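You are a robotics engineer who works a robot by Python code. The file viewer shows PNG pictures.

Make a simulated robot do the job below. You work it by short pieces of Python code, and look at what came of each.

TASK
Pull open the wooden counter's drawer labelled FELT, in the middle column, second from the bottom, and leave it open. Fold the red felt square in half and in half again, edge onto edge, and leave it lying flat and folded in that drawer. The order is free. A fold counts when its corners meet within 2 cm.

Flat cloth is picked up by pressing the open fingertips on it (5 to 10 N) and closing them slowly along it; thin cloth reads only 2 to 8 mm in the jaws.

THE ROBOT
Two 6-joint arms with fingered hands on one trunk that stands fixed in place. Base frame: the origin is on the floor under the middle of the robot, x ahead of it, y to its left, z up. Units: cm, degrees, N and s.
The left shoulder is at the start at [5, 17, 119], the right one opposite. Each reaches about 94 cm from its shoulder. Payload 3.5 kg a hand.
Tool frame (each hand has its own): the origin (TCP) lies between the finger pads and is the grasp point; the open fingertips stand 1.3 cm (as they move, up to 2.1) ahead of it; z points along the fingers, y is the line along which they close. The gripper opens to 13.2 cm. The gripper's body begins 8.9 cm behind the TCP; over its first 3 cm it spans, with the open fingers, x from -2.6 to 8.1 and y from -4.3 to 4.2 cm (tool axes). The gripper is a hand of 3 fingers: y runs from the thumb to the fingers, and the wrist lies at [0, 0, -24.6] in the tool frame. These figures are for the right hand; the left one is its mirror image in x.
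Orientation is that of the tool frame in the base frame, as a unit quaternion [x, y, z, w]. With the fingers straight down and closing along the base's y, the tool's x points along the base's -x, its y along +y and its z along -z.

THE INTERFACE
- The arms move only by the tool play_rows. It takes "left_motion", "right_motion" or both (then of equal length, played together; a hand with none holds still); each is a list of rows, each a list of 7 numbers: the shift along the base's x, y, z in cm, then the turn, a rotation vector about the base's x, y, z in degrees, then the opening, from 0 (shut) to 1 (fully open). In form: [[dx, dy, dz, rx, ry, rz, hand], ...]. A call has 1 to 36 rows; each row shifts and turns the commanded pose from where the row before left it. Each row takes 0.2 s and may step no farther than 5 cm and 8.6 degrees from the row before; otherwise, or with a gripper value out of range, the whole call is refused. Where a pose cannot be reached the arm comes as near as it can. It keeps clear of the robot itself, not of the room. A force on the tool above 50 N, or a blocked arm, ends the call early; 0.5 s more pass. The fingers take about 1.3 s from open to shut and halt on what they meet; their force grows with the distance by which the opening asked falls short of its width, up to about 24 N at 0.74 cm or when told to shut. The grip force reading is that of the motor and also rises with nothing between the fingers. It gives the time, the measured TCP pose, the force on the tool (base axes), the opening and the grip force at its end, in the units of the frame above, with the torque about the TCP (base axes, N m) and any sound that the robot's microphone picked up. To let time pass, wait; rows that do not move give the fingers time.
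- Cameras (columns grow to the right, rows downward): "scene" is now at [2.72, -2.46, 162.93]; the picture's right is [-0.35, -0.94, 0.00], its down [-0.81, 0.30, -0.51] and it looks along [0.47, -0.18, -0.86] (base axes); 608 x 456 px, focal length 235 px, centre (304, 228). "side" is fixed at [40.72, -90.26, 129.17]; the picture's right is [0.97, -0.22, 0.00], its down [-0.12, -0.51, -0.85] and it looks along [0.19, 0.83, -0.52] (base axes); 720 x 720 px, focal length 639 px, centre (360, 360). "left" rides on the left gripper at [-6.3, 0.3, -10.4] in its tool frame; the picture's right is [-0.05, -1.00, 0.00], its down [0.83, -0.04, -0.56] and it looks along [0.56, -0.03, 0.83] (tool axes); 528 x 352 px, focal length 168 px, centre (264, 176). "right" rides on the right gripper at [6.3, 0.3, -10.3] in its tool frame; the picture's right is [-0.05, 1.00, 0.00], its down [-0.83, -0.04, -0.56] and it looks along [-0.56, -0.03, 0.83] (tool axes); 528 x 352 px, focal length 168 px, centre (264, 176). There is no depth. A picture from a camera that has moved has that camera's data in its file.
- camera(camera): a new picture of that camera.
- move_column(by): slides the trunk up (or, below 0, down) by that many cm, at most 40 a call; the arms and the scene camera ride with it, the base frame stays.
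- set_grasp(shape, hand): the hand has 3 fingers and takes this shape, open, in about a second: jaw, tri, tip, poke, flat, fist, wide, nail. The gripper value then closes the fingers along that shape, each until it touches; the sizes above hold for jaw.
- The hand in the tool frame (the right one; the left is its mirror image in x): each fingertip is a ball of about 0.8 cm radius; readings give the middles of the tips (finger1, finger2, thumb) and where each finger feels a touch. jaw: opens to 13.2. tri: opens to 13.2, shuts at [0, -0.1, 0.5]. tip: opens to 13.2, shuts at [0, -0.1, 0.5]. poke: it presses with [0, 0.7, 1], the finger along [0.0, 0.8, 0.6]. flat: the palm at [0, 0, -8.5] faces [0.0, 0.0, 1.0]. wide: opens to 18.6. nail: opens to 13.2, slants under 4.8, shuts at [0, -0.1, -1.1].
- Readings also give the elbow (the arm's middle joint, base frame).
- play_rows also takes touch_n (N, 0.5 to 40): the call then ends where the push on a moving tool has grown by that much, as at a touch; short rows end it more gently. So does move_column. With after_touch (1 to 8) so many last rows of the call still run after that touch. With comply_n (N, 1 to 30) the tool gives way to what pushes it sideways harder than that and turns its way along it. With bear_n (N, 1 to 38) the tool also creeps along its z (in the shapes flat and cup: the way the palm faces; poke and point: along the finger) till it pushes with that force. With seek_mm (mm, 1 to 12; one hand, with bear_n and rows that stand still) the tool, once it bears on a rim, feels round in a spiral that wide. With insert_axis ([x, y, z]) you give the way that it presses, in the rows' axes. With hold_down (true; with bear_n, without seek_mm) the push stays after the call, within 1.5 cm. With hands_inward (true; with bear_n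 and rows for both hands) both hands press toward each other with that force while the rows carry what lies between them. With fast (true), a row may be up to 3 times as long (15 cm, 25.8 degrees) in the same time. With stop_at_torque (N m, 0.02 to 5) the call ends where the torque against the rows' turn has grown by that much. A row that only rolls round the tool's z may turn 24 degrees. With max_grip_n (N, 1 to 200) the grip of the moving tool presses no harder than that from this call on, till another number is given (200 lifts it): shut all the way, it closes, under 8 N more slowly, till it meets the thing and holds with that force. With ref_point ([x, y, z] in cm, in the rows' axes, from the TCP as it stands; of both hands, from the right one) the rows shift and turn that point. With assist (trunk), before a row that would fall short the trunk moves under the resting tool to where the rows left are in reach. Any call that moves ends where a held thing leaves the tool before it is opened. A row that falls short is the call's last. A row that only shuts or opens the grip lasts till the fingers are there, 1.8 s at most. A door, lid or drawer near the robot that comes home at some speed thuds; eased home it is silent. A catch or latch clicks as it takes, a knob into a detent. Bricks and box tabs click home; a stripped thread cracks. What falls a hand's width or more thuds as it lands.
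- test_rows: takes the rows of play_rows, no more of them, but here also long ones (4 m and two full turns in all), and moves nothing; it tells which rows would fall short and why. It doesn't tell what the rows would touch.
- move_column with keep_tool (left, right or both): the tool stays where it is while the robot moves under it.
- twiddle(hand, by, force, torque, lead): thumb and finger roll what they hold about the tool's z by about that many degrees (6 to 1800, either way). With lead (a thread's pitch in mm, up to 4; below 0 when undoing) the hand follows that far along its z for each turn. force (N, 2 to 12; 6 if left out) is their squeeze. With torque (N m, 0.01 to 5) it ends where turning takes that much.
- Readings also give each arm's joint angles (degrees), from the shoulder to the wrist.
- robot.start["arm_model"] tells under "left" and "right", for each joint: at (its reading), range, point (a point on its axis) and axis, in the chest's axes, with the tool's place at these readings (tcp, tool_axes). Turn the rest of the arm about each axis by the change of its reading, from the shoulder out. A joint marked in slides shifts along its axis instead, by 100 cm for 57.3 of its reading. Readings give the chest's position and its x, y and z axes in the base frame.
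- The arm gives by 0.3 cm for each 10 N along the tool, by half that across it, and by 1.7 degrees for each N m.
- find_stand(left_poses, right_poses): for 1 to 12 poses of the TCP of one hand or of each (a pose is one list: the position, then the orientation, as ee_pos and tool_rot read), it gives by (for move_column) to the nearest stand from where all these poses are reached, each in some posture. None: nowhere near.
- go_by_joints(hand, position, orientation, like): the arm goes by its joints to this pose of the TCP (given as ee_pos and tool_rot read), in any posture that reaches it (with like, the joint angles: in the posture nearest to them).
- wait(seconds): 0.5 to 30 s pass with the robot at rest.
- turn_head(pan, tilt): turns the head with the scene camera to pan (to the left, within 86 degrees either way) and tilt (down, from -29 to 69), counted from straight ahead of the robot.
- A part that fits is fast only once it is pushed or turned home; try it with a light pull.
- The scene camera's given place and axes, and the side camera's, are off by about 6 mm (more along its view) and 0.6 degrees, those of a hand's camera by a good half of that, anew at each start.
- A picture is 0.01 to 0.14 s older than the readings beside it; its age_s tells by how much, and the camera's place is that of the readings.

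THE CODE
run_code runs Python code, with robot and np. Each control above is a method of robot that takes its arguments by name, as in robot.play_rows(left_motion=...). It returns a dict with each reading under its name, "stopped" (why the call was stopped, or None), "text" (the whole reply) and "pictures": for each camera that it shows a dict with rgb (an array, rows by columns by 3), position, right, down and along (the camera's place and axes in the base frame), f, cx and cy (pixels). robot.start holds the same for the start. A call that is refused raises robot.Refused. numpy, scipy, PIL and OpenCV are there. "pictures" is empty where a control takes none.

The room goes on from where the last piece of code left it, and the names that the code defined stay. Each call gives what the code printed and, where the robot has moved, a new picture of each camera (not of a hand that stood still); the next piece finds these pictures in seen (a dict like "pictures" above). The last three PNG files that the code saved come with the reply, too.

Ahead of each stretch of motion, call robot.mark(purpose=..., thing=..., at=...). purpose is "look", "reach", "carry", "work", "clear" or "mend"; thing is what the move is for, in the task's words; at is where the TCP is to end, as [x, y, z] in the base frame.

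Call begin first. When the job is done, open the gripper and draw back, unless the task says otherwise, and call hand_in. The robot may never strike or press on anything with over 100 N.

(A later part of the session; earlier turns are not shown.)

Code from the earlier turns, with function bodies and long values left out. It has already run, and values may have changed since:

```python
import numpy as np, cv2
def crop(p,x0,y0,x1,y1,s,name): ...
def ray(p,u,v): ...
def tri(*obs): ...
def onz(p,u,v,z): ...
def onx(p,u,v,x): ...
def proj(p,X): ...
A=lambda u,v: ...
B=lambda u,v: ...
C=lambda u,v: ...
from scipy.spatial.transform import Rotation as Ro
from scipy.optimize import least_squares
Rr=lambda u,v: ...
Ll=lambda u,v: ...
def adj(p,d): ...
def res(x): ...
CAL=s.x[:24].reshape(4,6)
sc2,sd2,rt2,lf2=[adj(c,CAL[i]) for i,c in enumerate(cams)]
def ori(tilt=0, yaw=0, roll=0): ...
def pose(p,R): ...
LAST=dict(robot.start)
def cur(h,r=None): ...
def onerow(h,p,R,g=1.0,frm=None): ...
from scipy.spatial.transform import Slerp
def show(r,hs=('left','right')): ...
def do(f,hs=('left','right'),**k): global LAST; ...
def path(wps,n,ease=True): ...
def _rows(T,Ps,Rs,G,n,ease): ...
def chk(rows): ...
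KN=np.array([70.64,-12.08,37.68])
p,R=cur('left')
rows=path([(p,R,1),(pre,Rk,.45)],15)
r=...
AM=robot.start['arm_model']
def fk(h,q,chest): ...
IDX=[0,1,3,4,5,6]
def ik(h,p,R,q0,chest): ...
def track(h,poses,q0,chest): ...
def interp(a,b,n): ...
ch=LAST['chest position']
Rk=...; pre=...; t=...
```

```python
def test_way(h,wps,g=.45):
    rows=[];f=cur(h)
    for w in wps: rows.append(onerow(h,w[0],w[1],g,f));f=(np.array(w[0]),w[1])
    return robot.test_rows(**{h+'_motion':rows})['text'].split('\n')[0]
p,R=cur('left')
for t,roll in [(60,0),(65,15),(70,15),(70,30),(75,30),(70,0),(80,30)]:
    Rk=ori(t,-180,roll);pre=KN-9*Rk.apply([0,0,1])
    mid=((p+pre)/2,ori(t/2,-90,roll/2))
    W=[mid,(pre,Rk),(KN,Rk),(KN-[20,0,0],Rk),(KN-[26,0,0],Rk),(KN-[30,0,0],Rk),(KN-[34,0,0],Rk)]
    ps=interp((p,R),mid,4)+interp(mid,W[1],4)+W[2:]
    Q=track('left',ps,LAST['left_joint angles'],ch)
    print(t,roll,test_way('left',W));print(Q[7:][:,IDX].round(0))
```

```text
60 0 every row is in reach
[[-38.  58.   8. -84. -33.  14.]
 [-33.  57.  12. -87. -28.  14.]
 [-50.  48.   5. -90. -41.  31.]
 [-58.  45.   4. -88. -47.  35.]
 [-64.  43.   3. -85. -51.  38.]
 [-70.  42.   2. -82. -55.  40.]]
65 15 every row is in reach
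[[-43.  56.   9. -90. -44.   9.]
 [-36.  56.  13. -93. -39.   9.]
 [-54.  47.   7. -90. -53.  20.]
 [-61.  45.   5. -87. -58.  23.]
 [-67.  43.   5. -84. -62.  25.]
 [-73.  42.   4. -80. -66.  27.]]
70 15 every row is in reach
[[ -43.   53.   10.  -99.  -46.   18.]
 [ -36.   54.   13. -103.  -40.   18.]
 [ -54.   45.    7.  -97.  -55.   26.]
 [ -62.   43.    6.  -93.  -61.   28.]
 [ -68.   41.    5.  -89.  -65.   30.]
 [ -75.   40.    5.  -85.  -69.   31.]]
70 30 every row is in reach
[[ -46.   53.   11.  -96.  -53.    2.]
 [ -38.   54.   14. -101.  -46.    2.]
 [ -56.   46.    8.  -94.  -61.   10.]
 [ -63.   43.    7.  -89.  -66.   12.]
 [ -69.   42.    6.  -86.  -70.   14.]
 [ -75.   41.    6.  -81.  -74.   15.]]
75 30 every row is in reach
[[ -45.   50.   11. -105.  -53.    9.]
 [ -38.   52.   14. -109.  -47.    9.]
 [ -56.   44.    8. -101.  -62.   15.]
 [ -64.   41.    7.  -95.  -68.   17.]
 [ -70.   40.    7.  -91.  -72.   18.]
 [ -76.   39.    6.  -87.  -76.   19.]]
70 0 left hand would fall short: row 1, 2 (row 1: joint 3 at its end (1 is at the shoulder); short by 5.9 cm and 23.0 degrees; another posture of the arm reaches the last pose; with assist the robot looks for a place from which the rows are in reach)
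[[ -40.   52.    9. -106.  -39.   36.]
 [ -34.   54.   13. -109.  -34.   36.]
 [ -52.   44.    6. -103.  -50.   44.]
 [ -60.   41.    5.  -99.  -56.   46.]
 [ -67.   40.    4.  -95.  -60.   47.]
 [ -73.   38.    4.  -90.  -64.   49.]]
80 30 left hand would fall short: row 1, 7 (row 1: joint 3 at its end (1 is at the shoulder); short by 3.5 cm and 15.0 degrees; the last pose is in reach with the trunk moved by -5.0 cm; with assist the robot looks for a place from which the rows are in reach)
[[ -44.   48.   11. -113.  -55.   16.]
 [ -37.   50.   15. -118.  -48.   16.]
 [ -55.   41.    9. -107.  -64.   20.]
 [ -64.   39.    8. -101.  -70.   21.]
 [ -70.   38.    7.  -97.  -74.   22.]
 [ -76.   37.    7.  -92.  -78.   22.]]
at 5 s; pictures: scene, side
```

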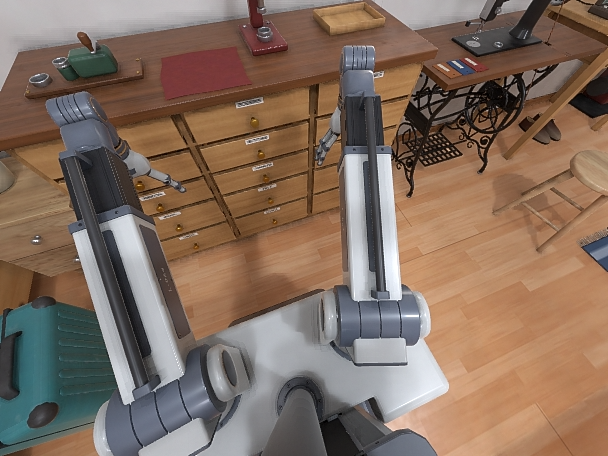

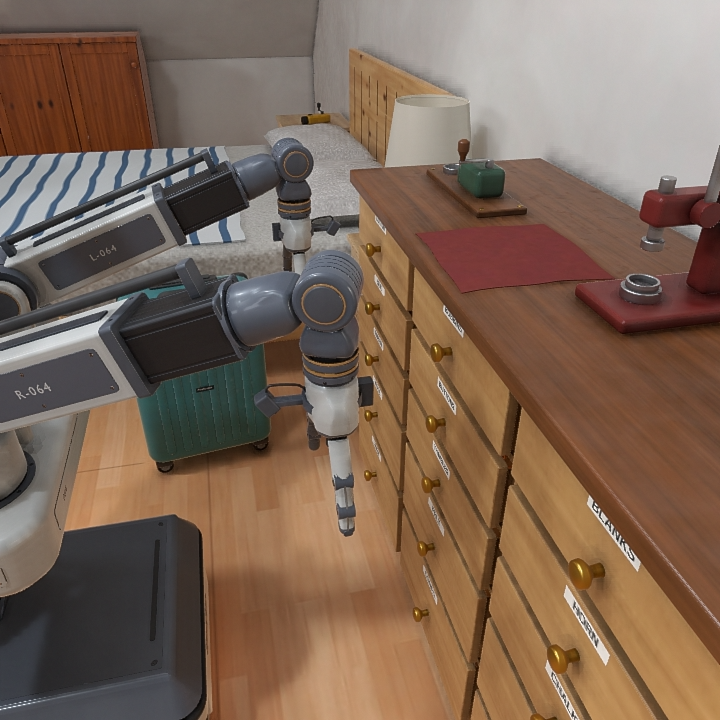

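```python
def easing(n):
    v=np.minimum(1,np.minimum(np.arange(n)+.7,n-np.arange(n)-.3)/2.2);s=np.r_[0,np.cumsum(v)];return s/s[-1]
def rows_of(poses,g):
    return [list(map(float,np.array(poses[i+1][0])-poses[i][0]))+list(map(float,np.degrees((poses[i+1][1]*poses[i][1].inv()).as_rotvec())))+[float(g[i+1])] for i in range(len(poses)-1)]
def jpath(h,pt,Rt,qguess,n,lin=0.0):
    ch=LAST['chest position'];q0=np.array(LAST[h+'_joint angles'],float);q1=ik(h,pt,Rt,qguess,ch)
    p0,Ra=cur(h);f0=fk(h,q0,ch);out=[]
    for s in easing(n):
        a,b=fk(h,q0+(q1-q0)*s,ch)
        a=a+(p0-f0[0])*(1-s);b=Ro.from_rotvec((Ra*f0[1].inv()).as_rotvec()*(1-s))*b
        out.append((a*(1-lin)+lin*(p0+(pt-p0)*s),b))
    return out,q1
Rk=ori(70,-180,15);pre=KN-8*Rk.apply([0,0,1])
ps,q1=jpath('left',pre,Rk,[-43,53,0,10,-99,-46,18],24,lin=0.7)
rows=rows_of(ps,1-.55*easing(24))
print(q1,chk(rows));print(np.array([a for a,b in ps])[::3])
t=robot.test_rows(left_motion=rows);print(t['text'])
if 'every row is in reach' in t['text'] and chk(rows)[1]<8.6 and max(a[0] for a,b in ps)<65:
    robot.mark(purpose='reach',thing='drawer labelled FELT',at=pre.tolist())
    r=do(robot.play_rows,left_motion=rows)
```

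```text
[-42.29  52.99   0.    10.   -99.6  -45.04  17.53] (np.float64(2.69), np.float64(10.17))
[[ 54.17  21.46  76.18]
 [ 55.48  19.23  72.59]
 [ 57.29  15.85  67.66]
 [ 59.08  12.1   63.01]
 [ 60.82   7.8   58.52]
 [ 62.33   2.83  54.01]
 [ 63.34  -2.75  49.28]
 [ 63.56  -8.68  44.16]
 [ 63.12 -12.79  40.32]]
every row is in reach
left fingertips at the last pose, as now bent (base frame): [[63.0, -19.5, 37.2], [63.9, -20.1, 39.3], [63.4, -5.5, 42.2]]
at 5 s; pictures: scene, side
```

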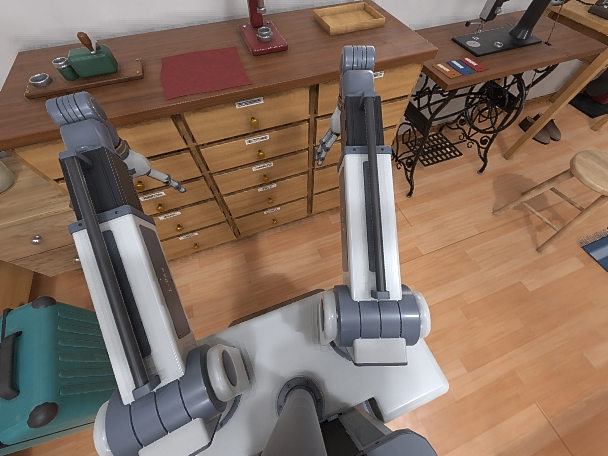

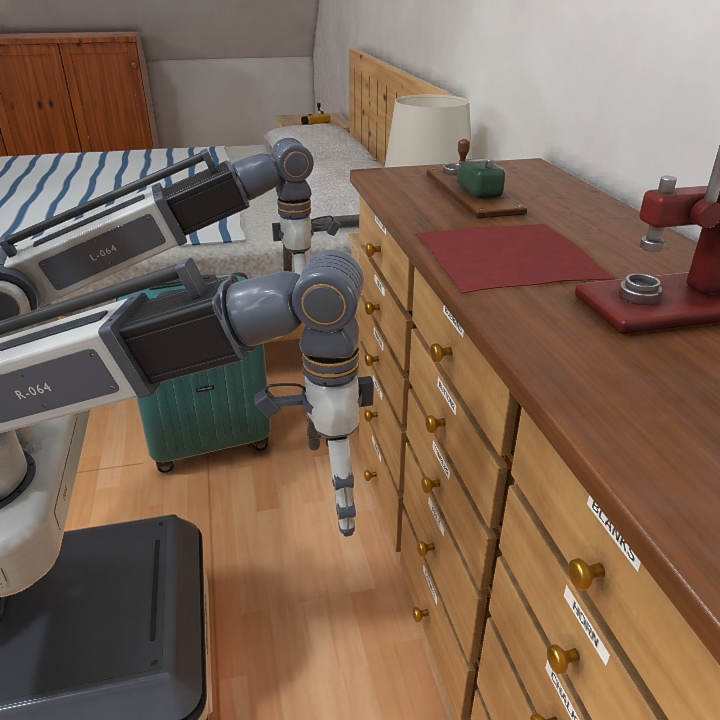

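```python
def handpts(h,p,R,g):
    s=-1 if h=='left' else 1;w=g*6.6+1.7
    L=[[a,b,1.5] for a in(-2,2) for b in(-w,w)]+[[a*s,b,c] for a in(-2.8,8.6) for b in(-4.3,4.3) for c in(-8.9,-13)]+[[a,b,c] for a in(-5,5) for b in(-5,5) for c in(-18,-29)]
    return np.array(p)+R.apply(np.array(L))
n=29
ps,q1=jpath('left',pre,Rk,[-43,53,0,10,-99,-46,18],n,lin=0.7)
g=1-.55*easing(n);rows=rows_of(ps,g)
mx=max(handpts('left',a,b,c)[:,0].max() for (a,b),c in zip(ps,g));print(chk(rows),mx)
t=robot.test_rows(left_motion=rows);print(t['text'])
if 'every row is in reach' in t['text'] and chk(rows)[1]<8.6 and mx<68.5:
    robot.mark(purpose='reach',thing='drawer labelled FELT',at=pre.tolist())
    r=do(robot.play_rows,left_motion=rows)
```

```text
(np.float64(2.2), np.float64(8.32)) 68.35748783056283
every row is in reach
left fingertips at the last pose, as now bent (base frame): [[63.0, -19.5, 37.2], [63.9, -20.1, 39.3], [63.4, -5.4, 42.2]]
stopped None clock 11.5
left pos [ 62.95 -12.67  40.3 ] z [ 0.94  0.09 -0.33] y [ 0.   -0.97 -0.26] F [-0.4, 0.8, -0.3] T [-0.02, 0.0, -0.02] open 5.95 grip 0.1
   tips [[-1.21, 3.81, 0.62], [1.13, 3.8, 0.61], [0.0, -3.75, 0.42]] J [-42.5, 52.9, 0.0, 9.8, -99.6, -45.4, 17.6] {}
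right pos [ 50.32 -33.45  77.17] z [-0.  0. -1.] y [0. 1. 0.] F [0.1, 0.3, 0.1] T [-0.01, 0.02, -0.03] open 13.18 grip 0.1
   tips [[1.29, 7.48, 0.49], [-1.19, 7.42, 0.52], [-0.02, -7.53, 0.49]] J [20.0, 110.1, 0.0, 5.3, 0.0, -110.1, -110.0] {}
at 12 s; pictures: scene, left, side
```

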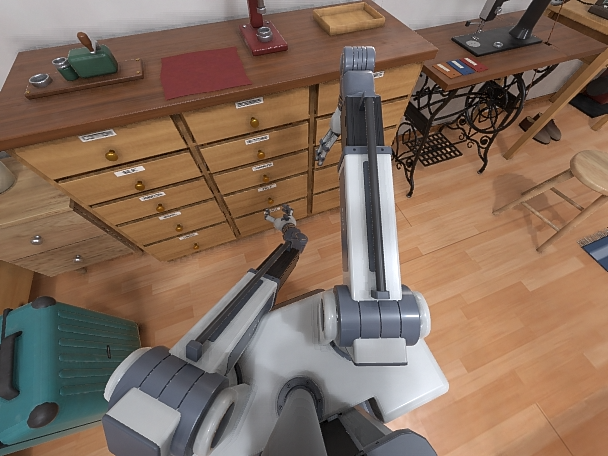

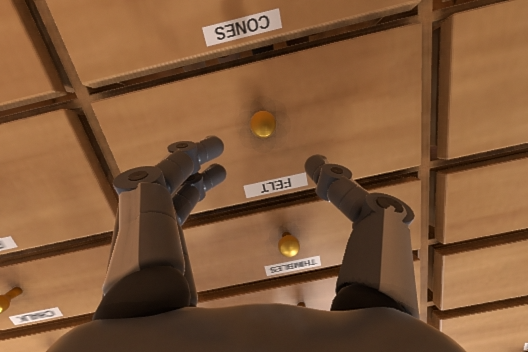

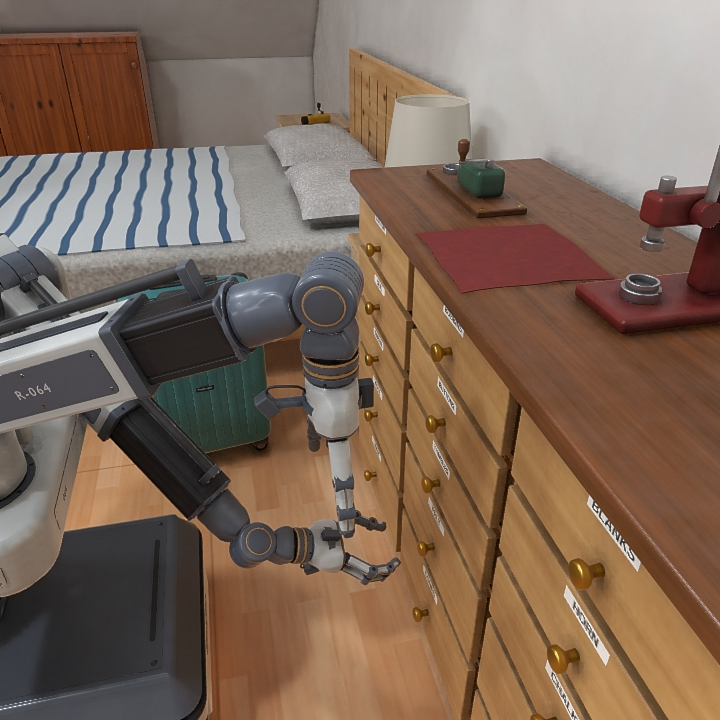

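```python
L1=seen['left'];print(L1['position'])
L1a=adj(L1,np.zeros(6))
print(onx(L1,262.7,124.3,70.6),onx(L1,289,245.5,70.6))
R1=robot.camera(camera='right')['pictures']['right']
print(tri((L1,262.7,124.3),(R1,280+412/8,110+372/8)),tri((L1,262.7,124.3),(sd2,340+246/3,330+655/3)))
print('front',tri((R1,280+410/8,110+420/8),(sd2,340+284/3,330+650/3)))
for u,v in [(91,103),(418,25),(421,174),(137,232)]:print(onx(L1,u,v,73.6))
crop(L1,180,80,350,270,5,'a.png')
```

```text
[ 51.07 -12.3   38.02]
[ 70.6  -11.84  36.95] [ 70.6  -11.71  52.84]
(array([ 70.99, -11.84,  36.92]), [0.01, 0.01]) (array([ 70.8 , -11.72,  37.03]), [0.15, 0.15])
front (array([ 73.31, -11.55,  36.91]), [0.0, 0.0])
[ 73.6  -31.82  29.9 ]
[73.6   8.01 29.86]
[73.6   8.52 47.98]
[ 73.6  -33.22  47.78]
at 12 s; pictures: a.png
```

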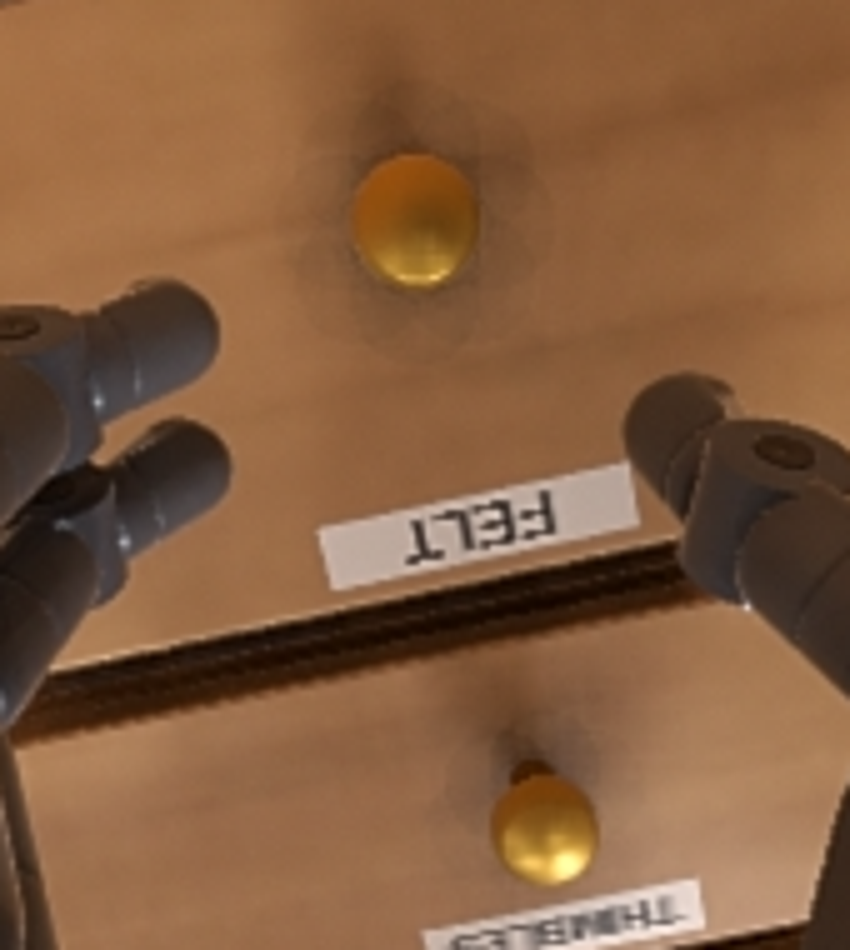

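```python
G=np.array([71.1,-11.85,37.15])
p,R=cur('left')
rows=path([(p,R,.45),(G-3*np.array([1,0,-.1]),Rk,.42),(G,Rk,.38)],7)
rows+=[[0,0,0,0,0,0,0.0]]+[[0,0,0,0,0,0,0.0]]
robot.mark(purpose='reach',thing='knob of the drawer labelled FELT',at=G.tolist())
r=do(robot.play_rows,hs=('left',),left_motion=rows);print(r['text'])
```

```text
stopped None clock 15.1
left pos [ 71.3  -11.54  37.11] z [ 0.94  0.08 -0.33] y [-0.01 -0.97 -0.26] F [-0.1, 4.3, 0.4] T [0.01, -0.12, -0.2] open 1.96 grip 24.3
   tips [[-1.21, 1.26, 0.38], [1.26, 1.35, -0.07], [0.03, -0.95, 0.07]] J [-35.3, 53.6, 0.0, 13.5, -105.1, -39.1, 18.6] {'left_touch': [[-1.03, 1.63, -0.48], [1.57, 0.97, 0.68], [-0.09, -0.99, -0.6]]}
clock: 15.1
left_ee_pos: [71.3, -11.54, 37.11]
left_tool_rot: [0.811, -0.08, 0.57, -0.104]
left_contact_force: [-0.1, 4.3, 0.4]
left_mean force: [-5.96, 1.41, 0.01]
left_ft_torque: [0.01, -0.12, -0.2]
left_opening: 1.96
left_grasp_force: 24.3
left_shape: jaw
left_fingertips: [[-1.21, 1.26, 0.38], [1.26, 1.35, -0.07], [0.03, -0.95, 0.07]]
left_touch: [[-1.03, 1.63, -0.48], [1.57, 0.97, 0.68], [-0.09, -0.99, -0.6]]
left_joint angles: [-35.3, 53.6, 0.0, 13.5, -105.1, -39.1, 18.6]
left_elbow: [41.58, -8.6, 51.15]
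right_ee_pos: [50.34, -33.52, 77.04]
right_tool_rot: [0.0, 1.0, 0.0, -0.001]
right_contact_force: [0.3, -0.4, -0.2]
right_mean force: [0.16, 0.2, -0.01]
right_ft_torque: [0.0, -0.02, -0.04]
right_opening: 13.18
right_grasp_force: 0.0
right_shape: jaw
right_fingertips: [[1.29, 7.48, 0.49], [-1.19, 7.42, 0.52], [-0.02, -7.53, 0.49]]
right_joint angles: [20.0, 110.1, 0.0, 5.3, 0.0, -110.1, -110.0]
right_elbow: [41.53, -30.01, 98.35]
left joints allow a turn about the tool's z of: [190.0, -150.0]
trunk travel left (down, up): [-32.5, 38.5]
chest position: [-0.03, -0.06, 84.14]
chest axes: [[1.0, 0.0004, -0.0009], [-0.0004, 1.0, 0.0004], [0.0009, -0.0004, 1.0]]
head pan, tilt: [-20.3, 59.6]
at 15 s; pictures: scene, left, side
```

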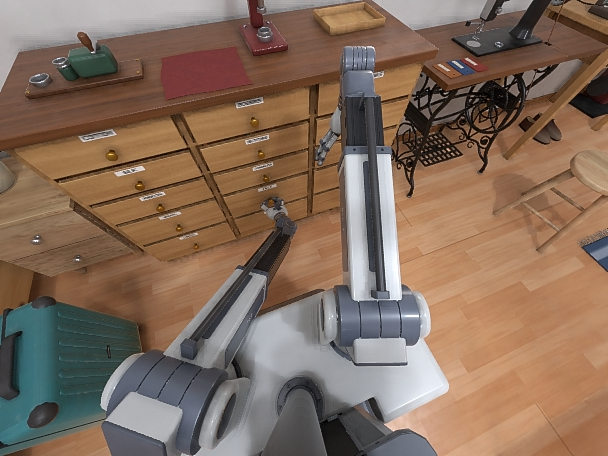

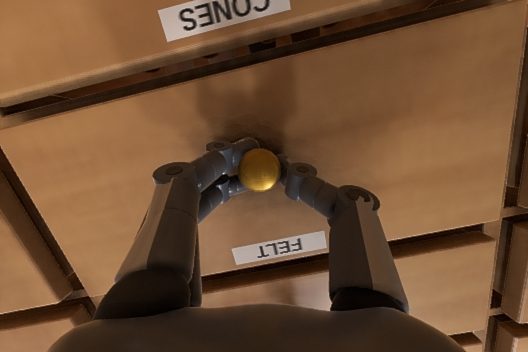

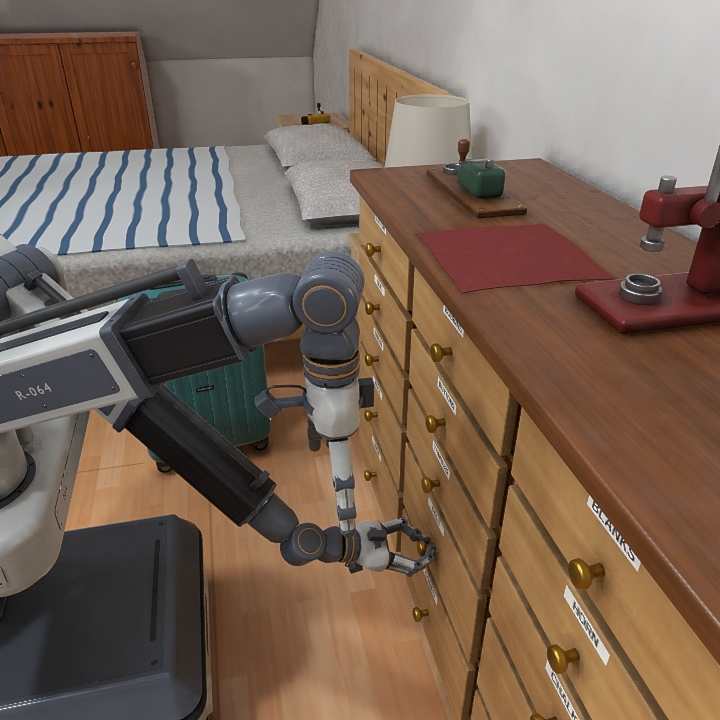

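```python
robot.mark(purpose='work',thing='drawer labelled FELT',at=[43,-11.6,37.1])
rows=[[-d,0,0,0,0,0,0] for d in [.4,.8,1.2,1.5,1.5,1.5,1.5,1.5,1.5,1.5,1.3,1.0,.8]]
r=do(robot.play_rows,hs=('left',),left_motion=rows,comply_n=8)
if r['stopped'] is None and r['left_opening']>1.2 and abs(r['left_contact_force'][0])<20:
    r=do(robot.play_rows,hs=('left',),left_motion=[[-1.0,0,0,0,0,0,0]]*13,comply_n=8,touch_n=14)
print(r['text'][:300])
```

```text
stopped None clock 18.1
left pos [ 55.35 -11.63  37.  ] z [ 0.94  0.09 -0.33] y [-0.   -0.97 -0.26] F [1.3, 7.1, -0.5] T [-0.04, -0.19, -0.21] open 1.65 grip 23.8
   tips [[-1.22, 1.23, 0.49], [1.22, 1.33, -0.1], [0.06, -1.12, 0.2]] J [-48.5, 46.3, 0.0, 8.3, -101.3, -50.9, 25.4] {'left_touch': [[-1.12, 1.55, -0.49], [1.36, 0.95, 0.81], [-0.01, -1.12, -0.19]]}
stopped None clock 23.6
left pos [ 42.49 -11.65  37.07] z [ 0.94  0.08 -0.32] y [-0.   -0.96 -0.26] F [6.9, 6.2, 0.2] T [-0.02, -0.18, -0.2] open 1.58 grip 23.5
   tips [[-1.22, 1.23, 0.49], [1.22, 1.33, -0.1], [0.06, -1.12, 0.2]] J [-65.1, 40.8, 0.0, 5.5, -92.0, -62.9, 30.2] {'left_touch': [[-1.07, 1.63, -0.33], [1.28, 1.03, 0.75], [0.06, -1.12, -0.33]]}
clock: 23.6
left_ee_pos: [42.49, -11.65, 37.07]
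left_tool_rot: [0.81, -0.078, 0.571, -0.107]
left_contact_force: [6.9, 6.2, 0.2]
left_ft_torque: [-0.02, -0.18, -0.2]
left_opening: 1.58
left_grasp_force: 23.5
left_shape: jaw
left_fingertips: [[-1.22, 1.23, 0.49], [1.22, 1.33, -0.1], [0.06, -1.12, 0.2
at 24 s; pictures: scene, left, side
```

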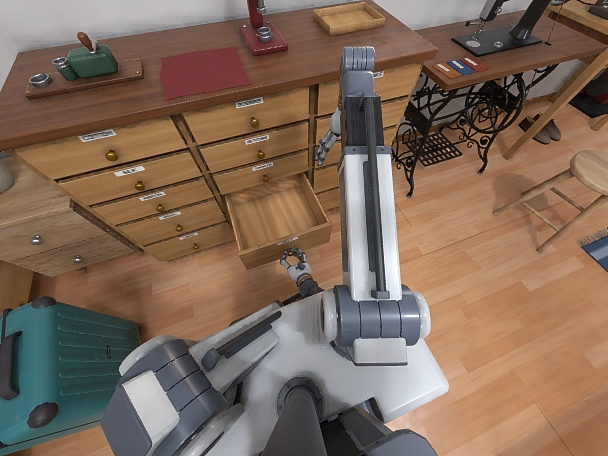

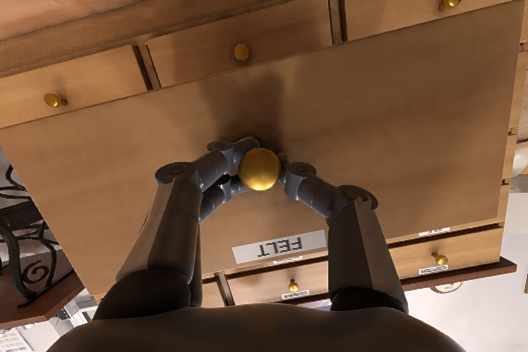

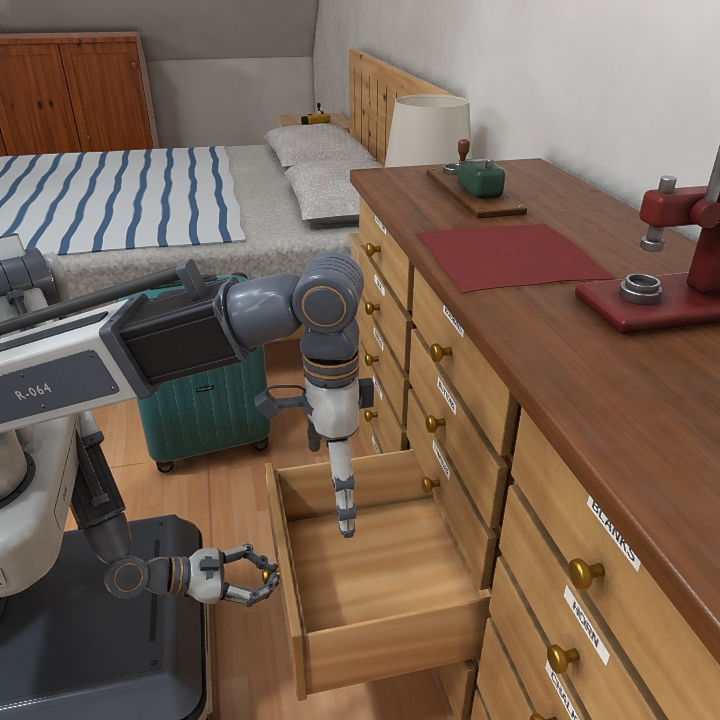

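```python
robot.mark(purpose='clear',thing='knob of the drawer labelled FELT',at=[39.3,-11.7,37.8])
rows=[[0,0,0,0,0,0,.4],[-.6,-.1,0,0,0,0,.4],[-1.3,0,.3,0,0,0,.4],[-1.2,0,.5,0,0,0,.4]]
t=robot.test_rows(left_motion=rows);print(t['text'])
if 'every row is in reach' in t['text']: r=do(robot.play_rows,hs=('left',),left_motion=rows)
R2=robot.camera(camera='right')['pictures']['right'];S2=robot.camera(camera='scene')['pictures']['scene'];D2=robot.camera(camera='side')['pictures']['side']
crop(R2,130,20,528,260,3,'a.png');crop(S2,200,150,350,285,7,'b.png');crop(D2,240,430,520,720,4,'c.png')
```

```text
every row is in reach
left fingertips at the last pose, as now bent (base frame): [[39.1, -12.8, 36.3], [39.5, -13.5, 38.6], [39.3, -10.9, 38.1]]
stopped None clock 27.7
left pos [ 38.92 -11.95  37.79] z [ 0.94  0.09 -0.33] y [-0.   -0.97 -0.26] F [1.0, 0.0, -0.2] T [-0.01, 0.0, 0.01] open 5.3 grip 0.0
   tips [[-1.2, 3.38, 0.48], [1.26, 3.4, 0.5], [-0.04, -3.58, 0.36]] J [-70.9, 40.8, 0.0, 4.8, -87.1, -66.3, 30.2] {}
at 28 s; pictures: scene, left, side, a.png, b.png, c.png
```

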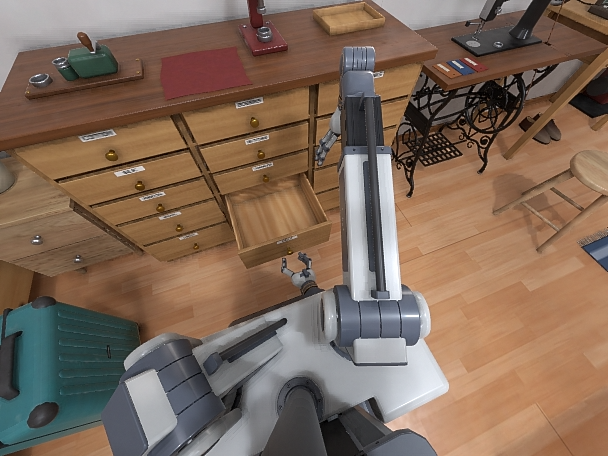

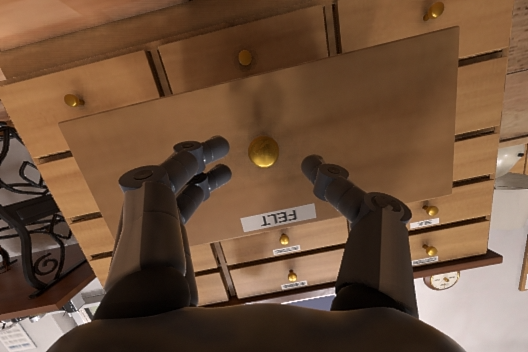

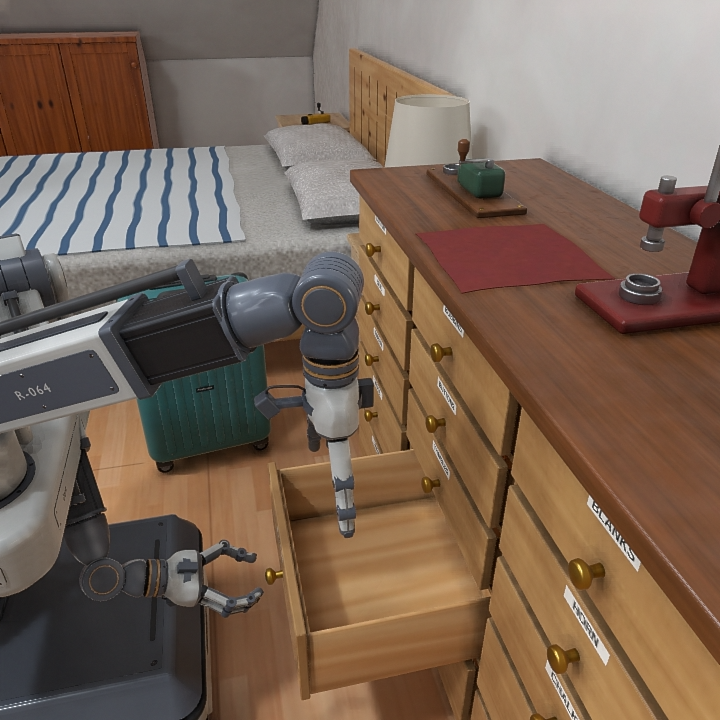

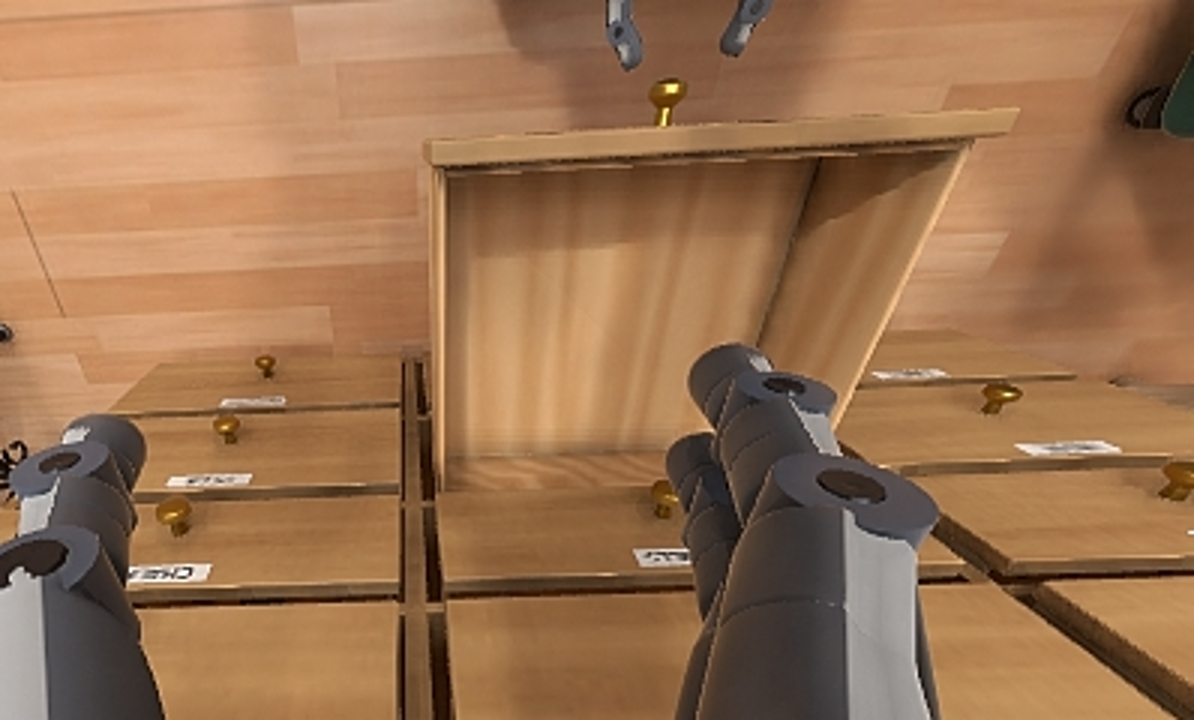

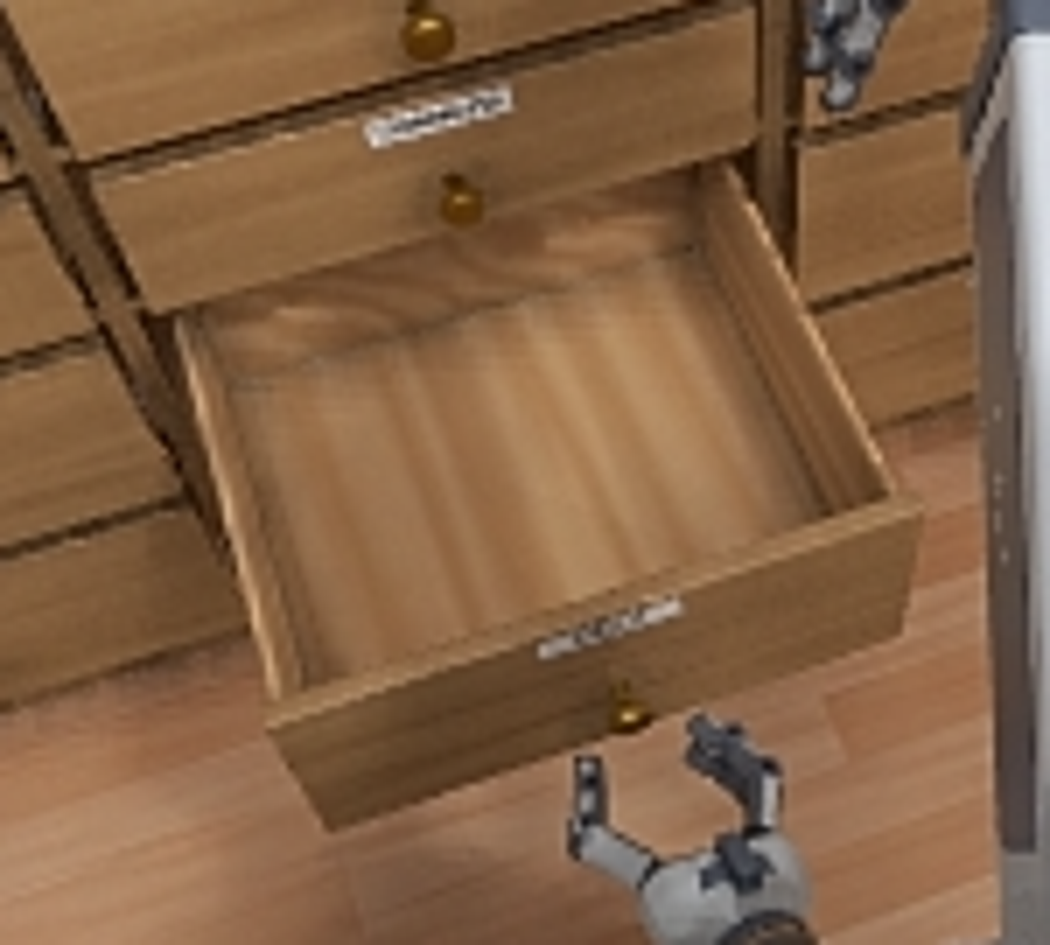

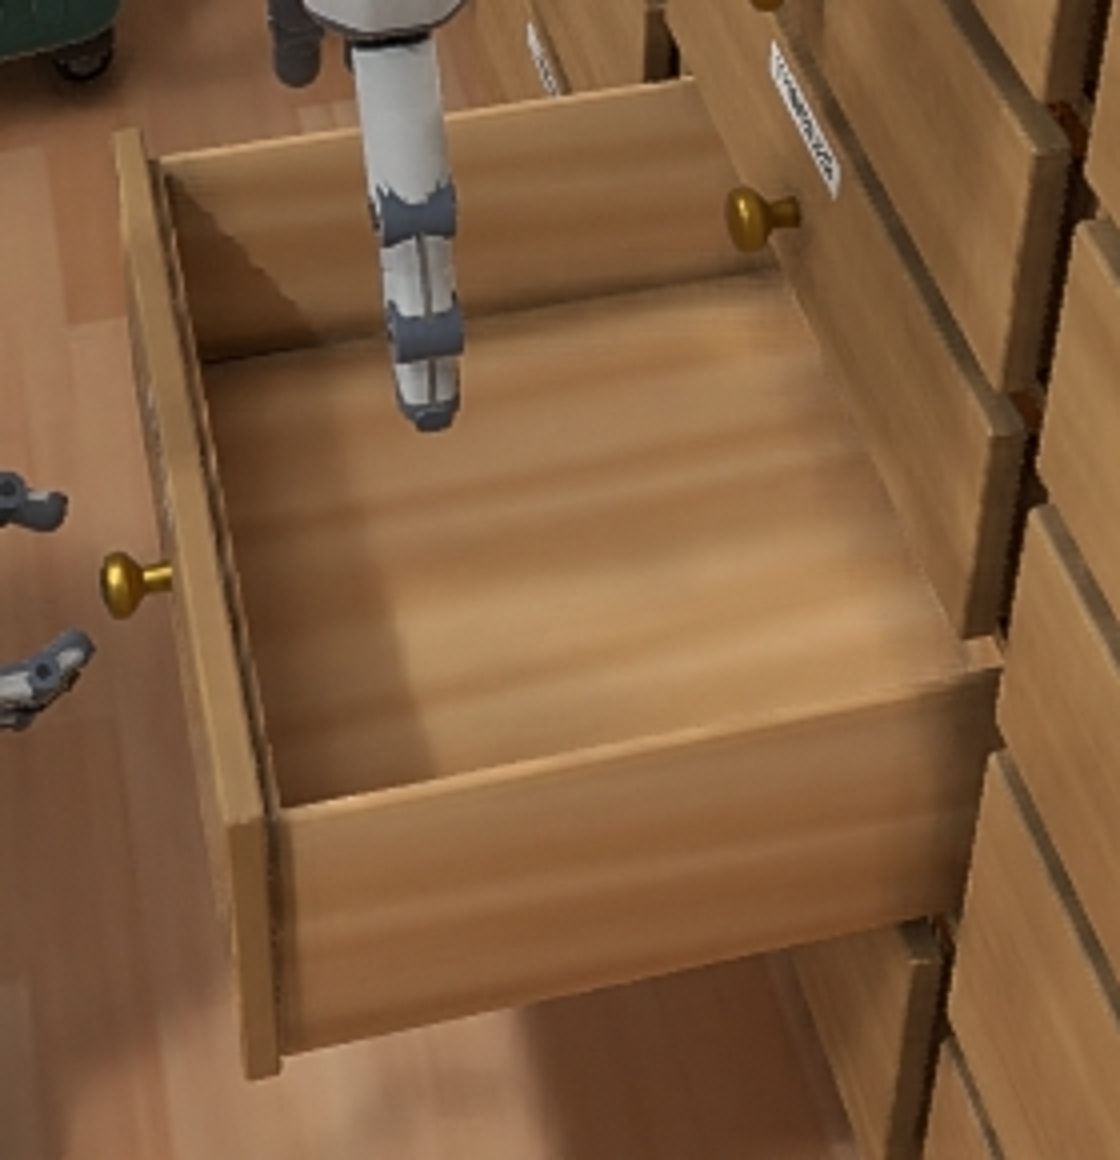

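```python
S2a=adj(S2,CAL[0]);D2a=adj(D2,CAL[1])
a=lambda u,v:(R2,130+u/3,20+v/3)
b=lambda u,v:(S2a,200+u/7,150+v/7)
c=lambda u,v:(D2a,240+u/4,430+v/4)
print('knob',tri(a(668,93),c(120,585),b(629,715)))
print('front top L outer',tri(a(1019,108),b(268,724),c(114,133)))
print('front top R outer',tri(a(425,141),b(922,510),c(229,823)))
print('side top L',tri(a(962,150),c(163,160)))
print('side top R',tri(a(438,170),c(282,808)))
for u,v in[(210,363),(770,271)]:
    o,d=ray(*c(u,v));print('floor/left wall',[o+d*(y-o[1])/d[1] for y in (6,6.5)])
for z in(30,31,32):print(z,onz(*b(228,385),z),onz(*b(700,245),z),onz(*a(447,457),z),onz(*a(818,160),z),onz(*a(760,340),z),onz(*c(210,363),z))
robot.mark(purpose='reach',thing='red felt square',at=[39,-12,69.8])
r=do(robot.move_column,by=32)
```

```text
knob (array([ 42.47, -11.94,  37.46]), [0.24, 0.14, 0.19])
front top L outer (array([44.76,  7.34, 46.78]), [0.21, 0.24, 0.22])
front top R outer (array([ 44.8 , -31.39,  46.51]), [0.24, 0.09, 0.31])
side top L (array([47.16,  7.08, 44.78]), [0.06, 0.06])
side top R (array([ 46.74, -30.58,  45.76]), [0.38, 0.38])
floor/left wall [array([48.73,  6.  , 31.69]), array([48.77,  6.5 , 31.18])]
floor/left wall [array([79.08,  6.  , 31.75]), array([79.28,  6.5 , 31.24])]
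30 [80.74  6.06 30.  ] [ 81.16 -30.79  30.  ] [ 80.74 -28.77  30.  ] [48.3   7.41 30.  ] [66.38  7.94 30.  ] [48.87  7.67 30.  ]
31 [79.95  5.97 31.  ] [ 80.36 -30.51  31.  ] [ 80.1  -28.85  31.  ] [48.22  6.71 31.  ] [65.99  7.23 31.  ] [48.78  6.68 31.  ]
32 [79.15  5.88 32.  ] [ 79.55 -30.22  32.  ] [ 79.46 -28.92  32.  ] [48.15  6.   32.  ] [65.6   6.51 32.  ] [48.7   5.69 32.  ]
stopped None clock 32.2
left pos [ 38.79 -11.97  69.85] z [ 0.94  0.08 -0.34] y [-0.01 -0.97 -0.26] F [0.0, 0.3, -0.2] T [0.01, 0.02, -0.03] open 5.28 grip 0.2
   tips [[-1.2, 3.38, 0.48], [1.26, 3.4, 0.5], [-0.04, -3.58, 0.36]] J [-70.8, 41.0, 0.0, 4.7, -87.0, -66.3, 30.0] {}
right pos [ 50.26 -33.54 108.99] z [-0.  0. -1.] y [0. 1. 0.] F [0.1, -0.1, 0.6] T [0.02, 0.02, 0.01] open 13.18 grip 0.0
   tips [[1.29, 7.48, 0.49], [-1.19, 7.42, 0.52], [-0.02, -7.53, 0.49]] J [20.0, 110.3, 0.0, 5.3, 0.0, -110.3, -110.0] {}
at 32 s; pictures: scene, right, left, side
```

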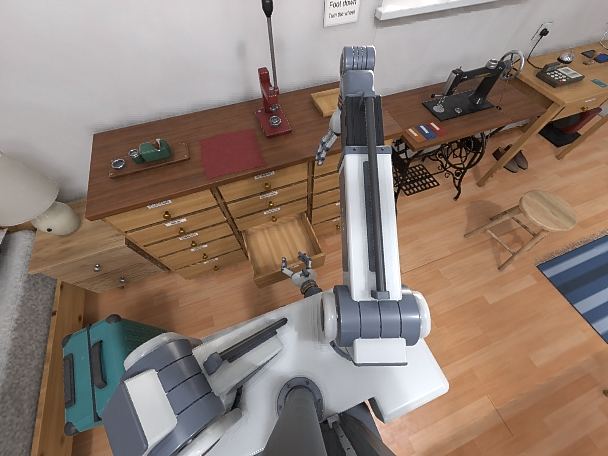

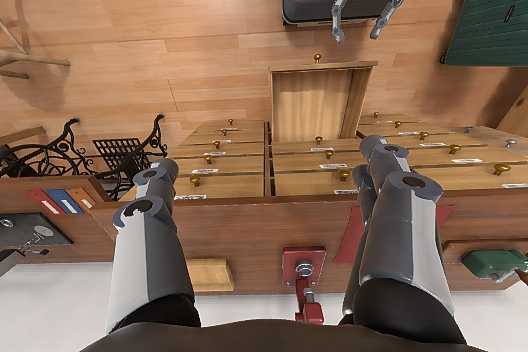

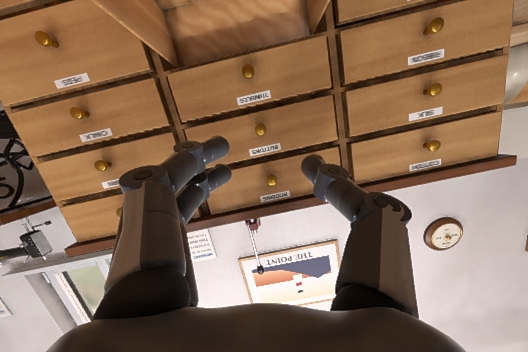

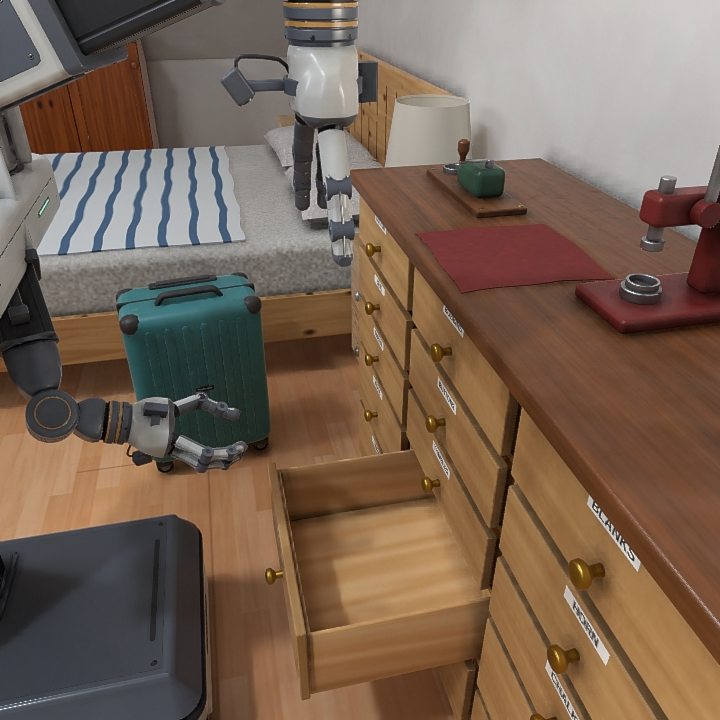

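```python
Rf=ori(2,-91.5)
HL=np.array([73.5,8.0,96.0]);HR=np.array([73.0,-11.8,96.0])
n=24
psl,ql=jpath('left',HL,Rf,[-7,95,0,15,0,-95,5],n,lin=0.0)
psr,qr=jpath('right',HR,Rf,[-5,95,0,15,0,-95,5],n,lin=0.0)
# keep the left hand back from the counter's edge until it is above it
s=easing(n)
psl=[(a+np.array([-4,0,4])*np.sin(np.pi*k)**2*k,b) for (a,b),k in zip(psl,s)]
gl=np.full(n+1,.40);gr=1-.6*s
rl=rows_of(psl,gl);rr=rows_of(psr,gr)
print(ql,qr,chk(rl),chk(rr))
def clear_counter(h,ps,g):
    m=99
    for (a,b),c in zip(ps,g):
        P=handpts(h,a,b,c);d=np.hypot(np.maximum(70-P[:,0],0),np.maximum(P[:,2]-90.3,0));m=min(m,d.min())
    return m
print(clear_counter('left',psl,gl),clear_counter('right',psr,gr))
print(np.array([np.r_[a[0],b[0]] for a,b in zip(psl,psr)])[::2])
t=robot.test_rows(left_motion=rl,right_motion=rr);print(t['text'])
```

```text
[ -7.55  93.82   0.    15.2   -0.26 -91.89   6.04] [ -4.43  93.86   0.    14.69  -0.14 -91.91   5.92] (np.float64(3.27), np.float64(6.41)) (np.float64(1.73), np.float64(4.13))
0.0 4.234278748055266
[[ 38.79 -11.97  69.85  50.26 -33.54 108.99]
 [ 40.78 -11.08  70.19  51.57 -32.92 108.59]
 [ 44.08  -9.37  70.91  53.96 -31.67 107.79]
 [ 46.89  -7.66  71.92  56.31 -30.25 106.91]
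 [ 49.31  -6.05  73.34  58.6  -28.67 105.95]
 [ 51.59  -4.56  75.15  60.83 -26.92 104.9 ]
 [ 54.02  -3.16  77.26  62.99 -25.02 103.77]
 [ 56.89  -1.75  79.59  65.05 -22.96 102.55]
 [ 60.31  -0.23  82.13  67.02 -20.75 101.25]
 [ 64.18   1.54  85.02  68.87 -18.39  99.88]
 [ 68.19   3.7   88.54  70.6  -15.9   98.42]
 [ 71.84   6.34  93.03  72.19 -13.28  96.87]
 [ 73.5    8.    96.    73.   -11.8   96.  ]]
every row is in reach
left fingertips at the last pose, as now bent (base frame): [[77.1, 6.6, 95.6], [77.1, 9.0, 95.6], [70.1, 8.0, 95.4]]
right fingertips at the last pose, as now bent (base frame): [[80.4, -10.7, 95.9], [80.4, -13.1, 95.9], [65.5, -11.5, 95.5]]
at 32 s; pictures: scene, side
```

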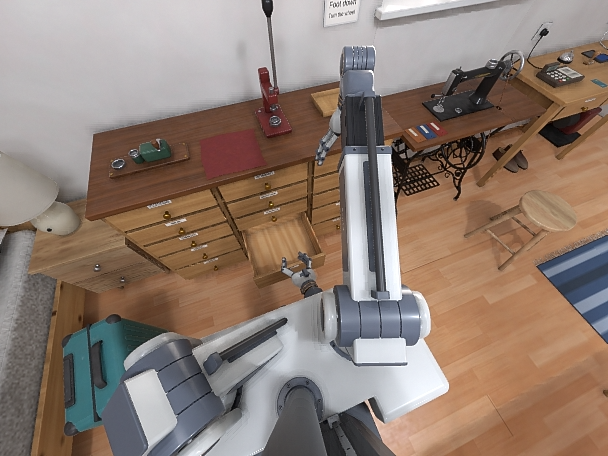

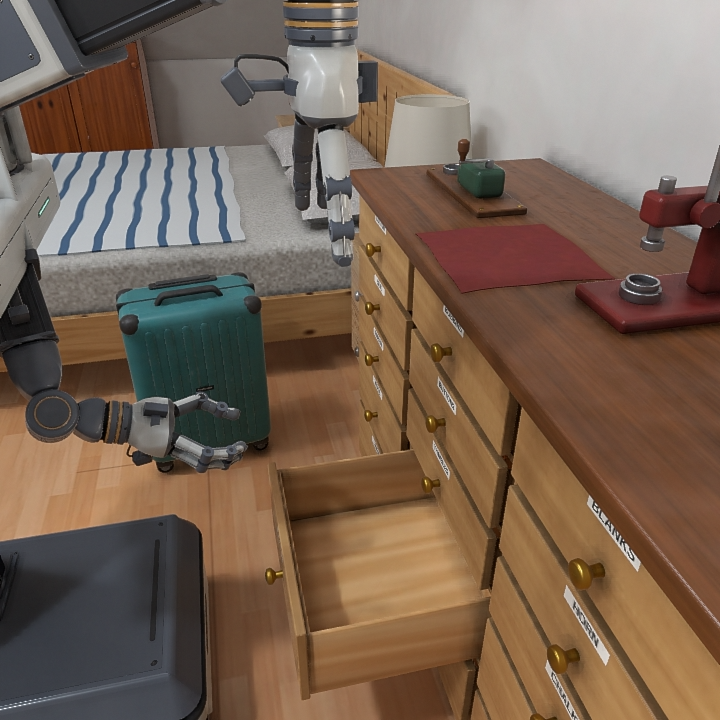

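```python
from scipy.interpolate import PchipInterpolator, CubicSpline
n=24;s=easing(n)
psl,ql=jpath('left',HL,Rf,[-7,95,0,15,0,-95,5],n,lin=0.0)
Wp=CubicSpline([0,.25,.5,.75,1],[cur('left')[0],[48.5,-7.5,75.5],[56,-1,87],[64,5,96],HL])
psl=[(Wp(k),b) for (a,b),k in zip(psl,s)]
rl=rows_of(psl,gl)
cl=clear_counter('left',psl,gl);print(chk(rl),cl)
t=robot.test_rows(left_motion=rl,right_motion=rr);print(t['text'])
if 'every row is in reach' in t['text'] and cl>3.5:
    robot.mark(purpose='reach',thing='red felt square',at=HL.tolist())
    r=do(robot.play_rows,left_motion=rl,right_motion=rr)
```

```text
(np.float64(2.8), np.float64(6.41)) 4.116784895971194
every row is in reach
left fingertips at the last pose, as now bent (base frame): [[77.0, 6.6, 95.6], [77.1, 9.0, 95.6], [70.1, 8.0, 95.4]]
right fingertips at the last pose, as now bent (base frame): [[80.4, -10.7, 95.9], [80.4, -13.1, 95.9], [65.5, -11.5, 95.5]]
stopped None clock 38.2
left pos [73.73  7.87 95.93] z [ 0.03  0.01 -1.  ] y [ 1.   -0.03  0.03] F [-0.1, -0.2, 0.6] T [-0.03, -0.02, -0.02] open 5.28 grip 0.0
   tips [[-1.2, 3.38, 0.48], [1.26, 3.4, 0.5], [-0.04, -3.58, 0.36]] J [-7.8, 93.9, 0.0, 15.2, -0.7, -91.9, 6.4] {}
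right pos [ 72.92 -11.68  96.11] z [ 0.04 -0.01 -1.  ] y [ 1.   -0.02  0.04] F [-0.7, -0.3, -0.3] T [0.0, -0.01, 0.02] open 5.17 grip 0.0
   tips [[1.21, 3.41, 0.65], [-1.24, 3.43, 0.64], [-0.03, -3.48, 0.36]] J [-4.6, 94.2, 0.0, 14.5, -0.5, -92.1, 5.9] {}
at 38 s; pictures: scene, right, left, side
```

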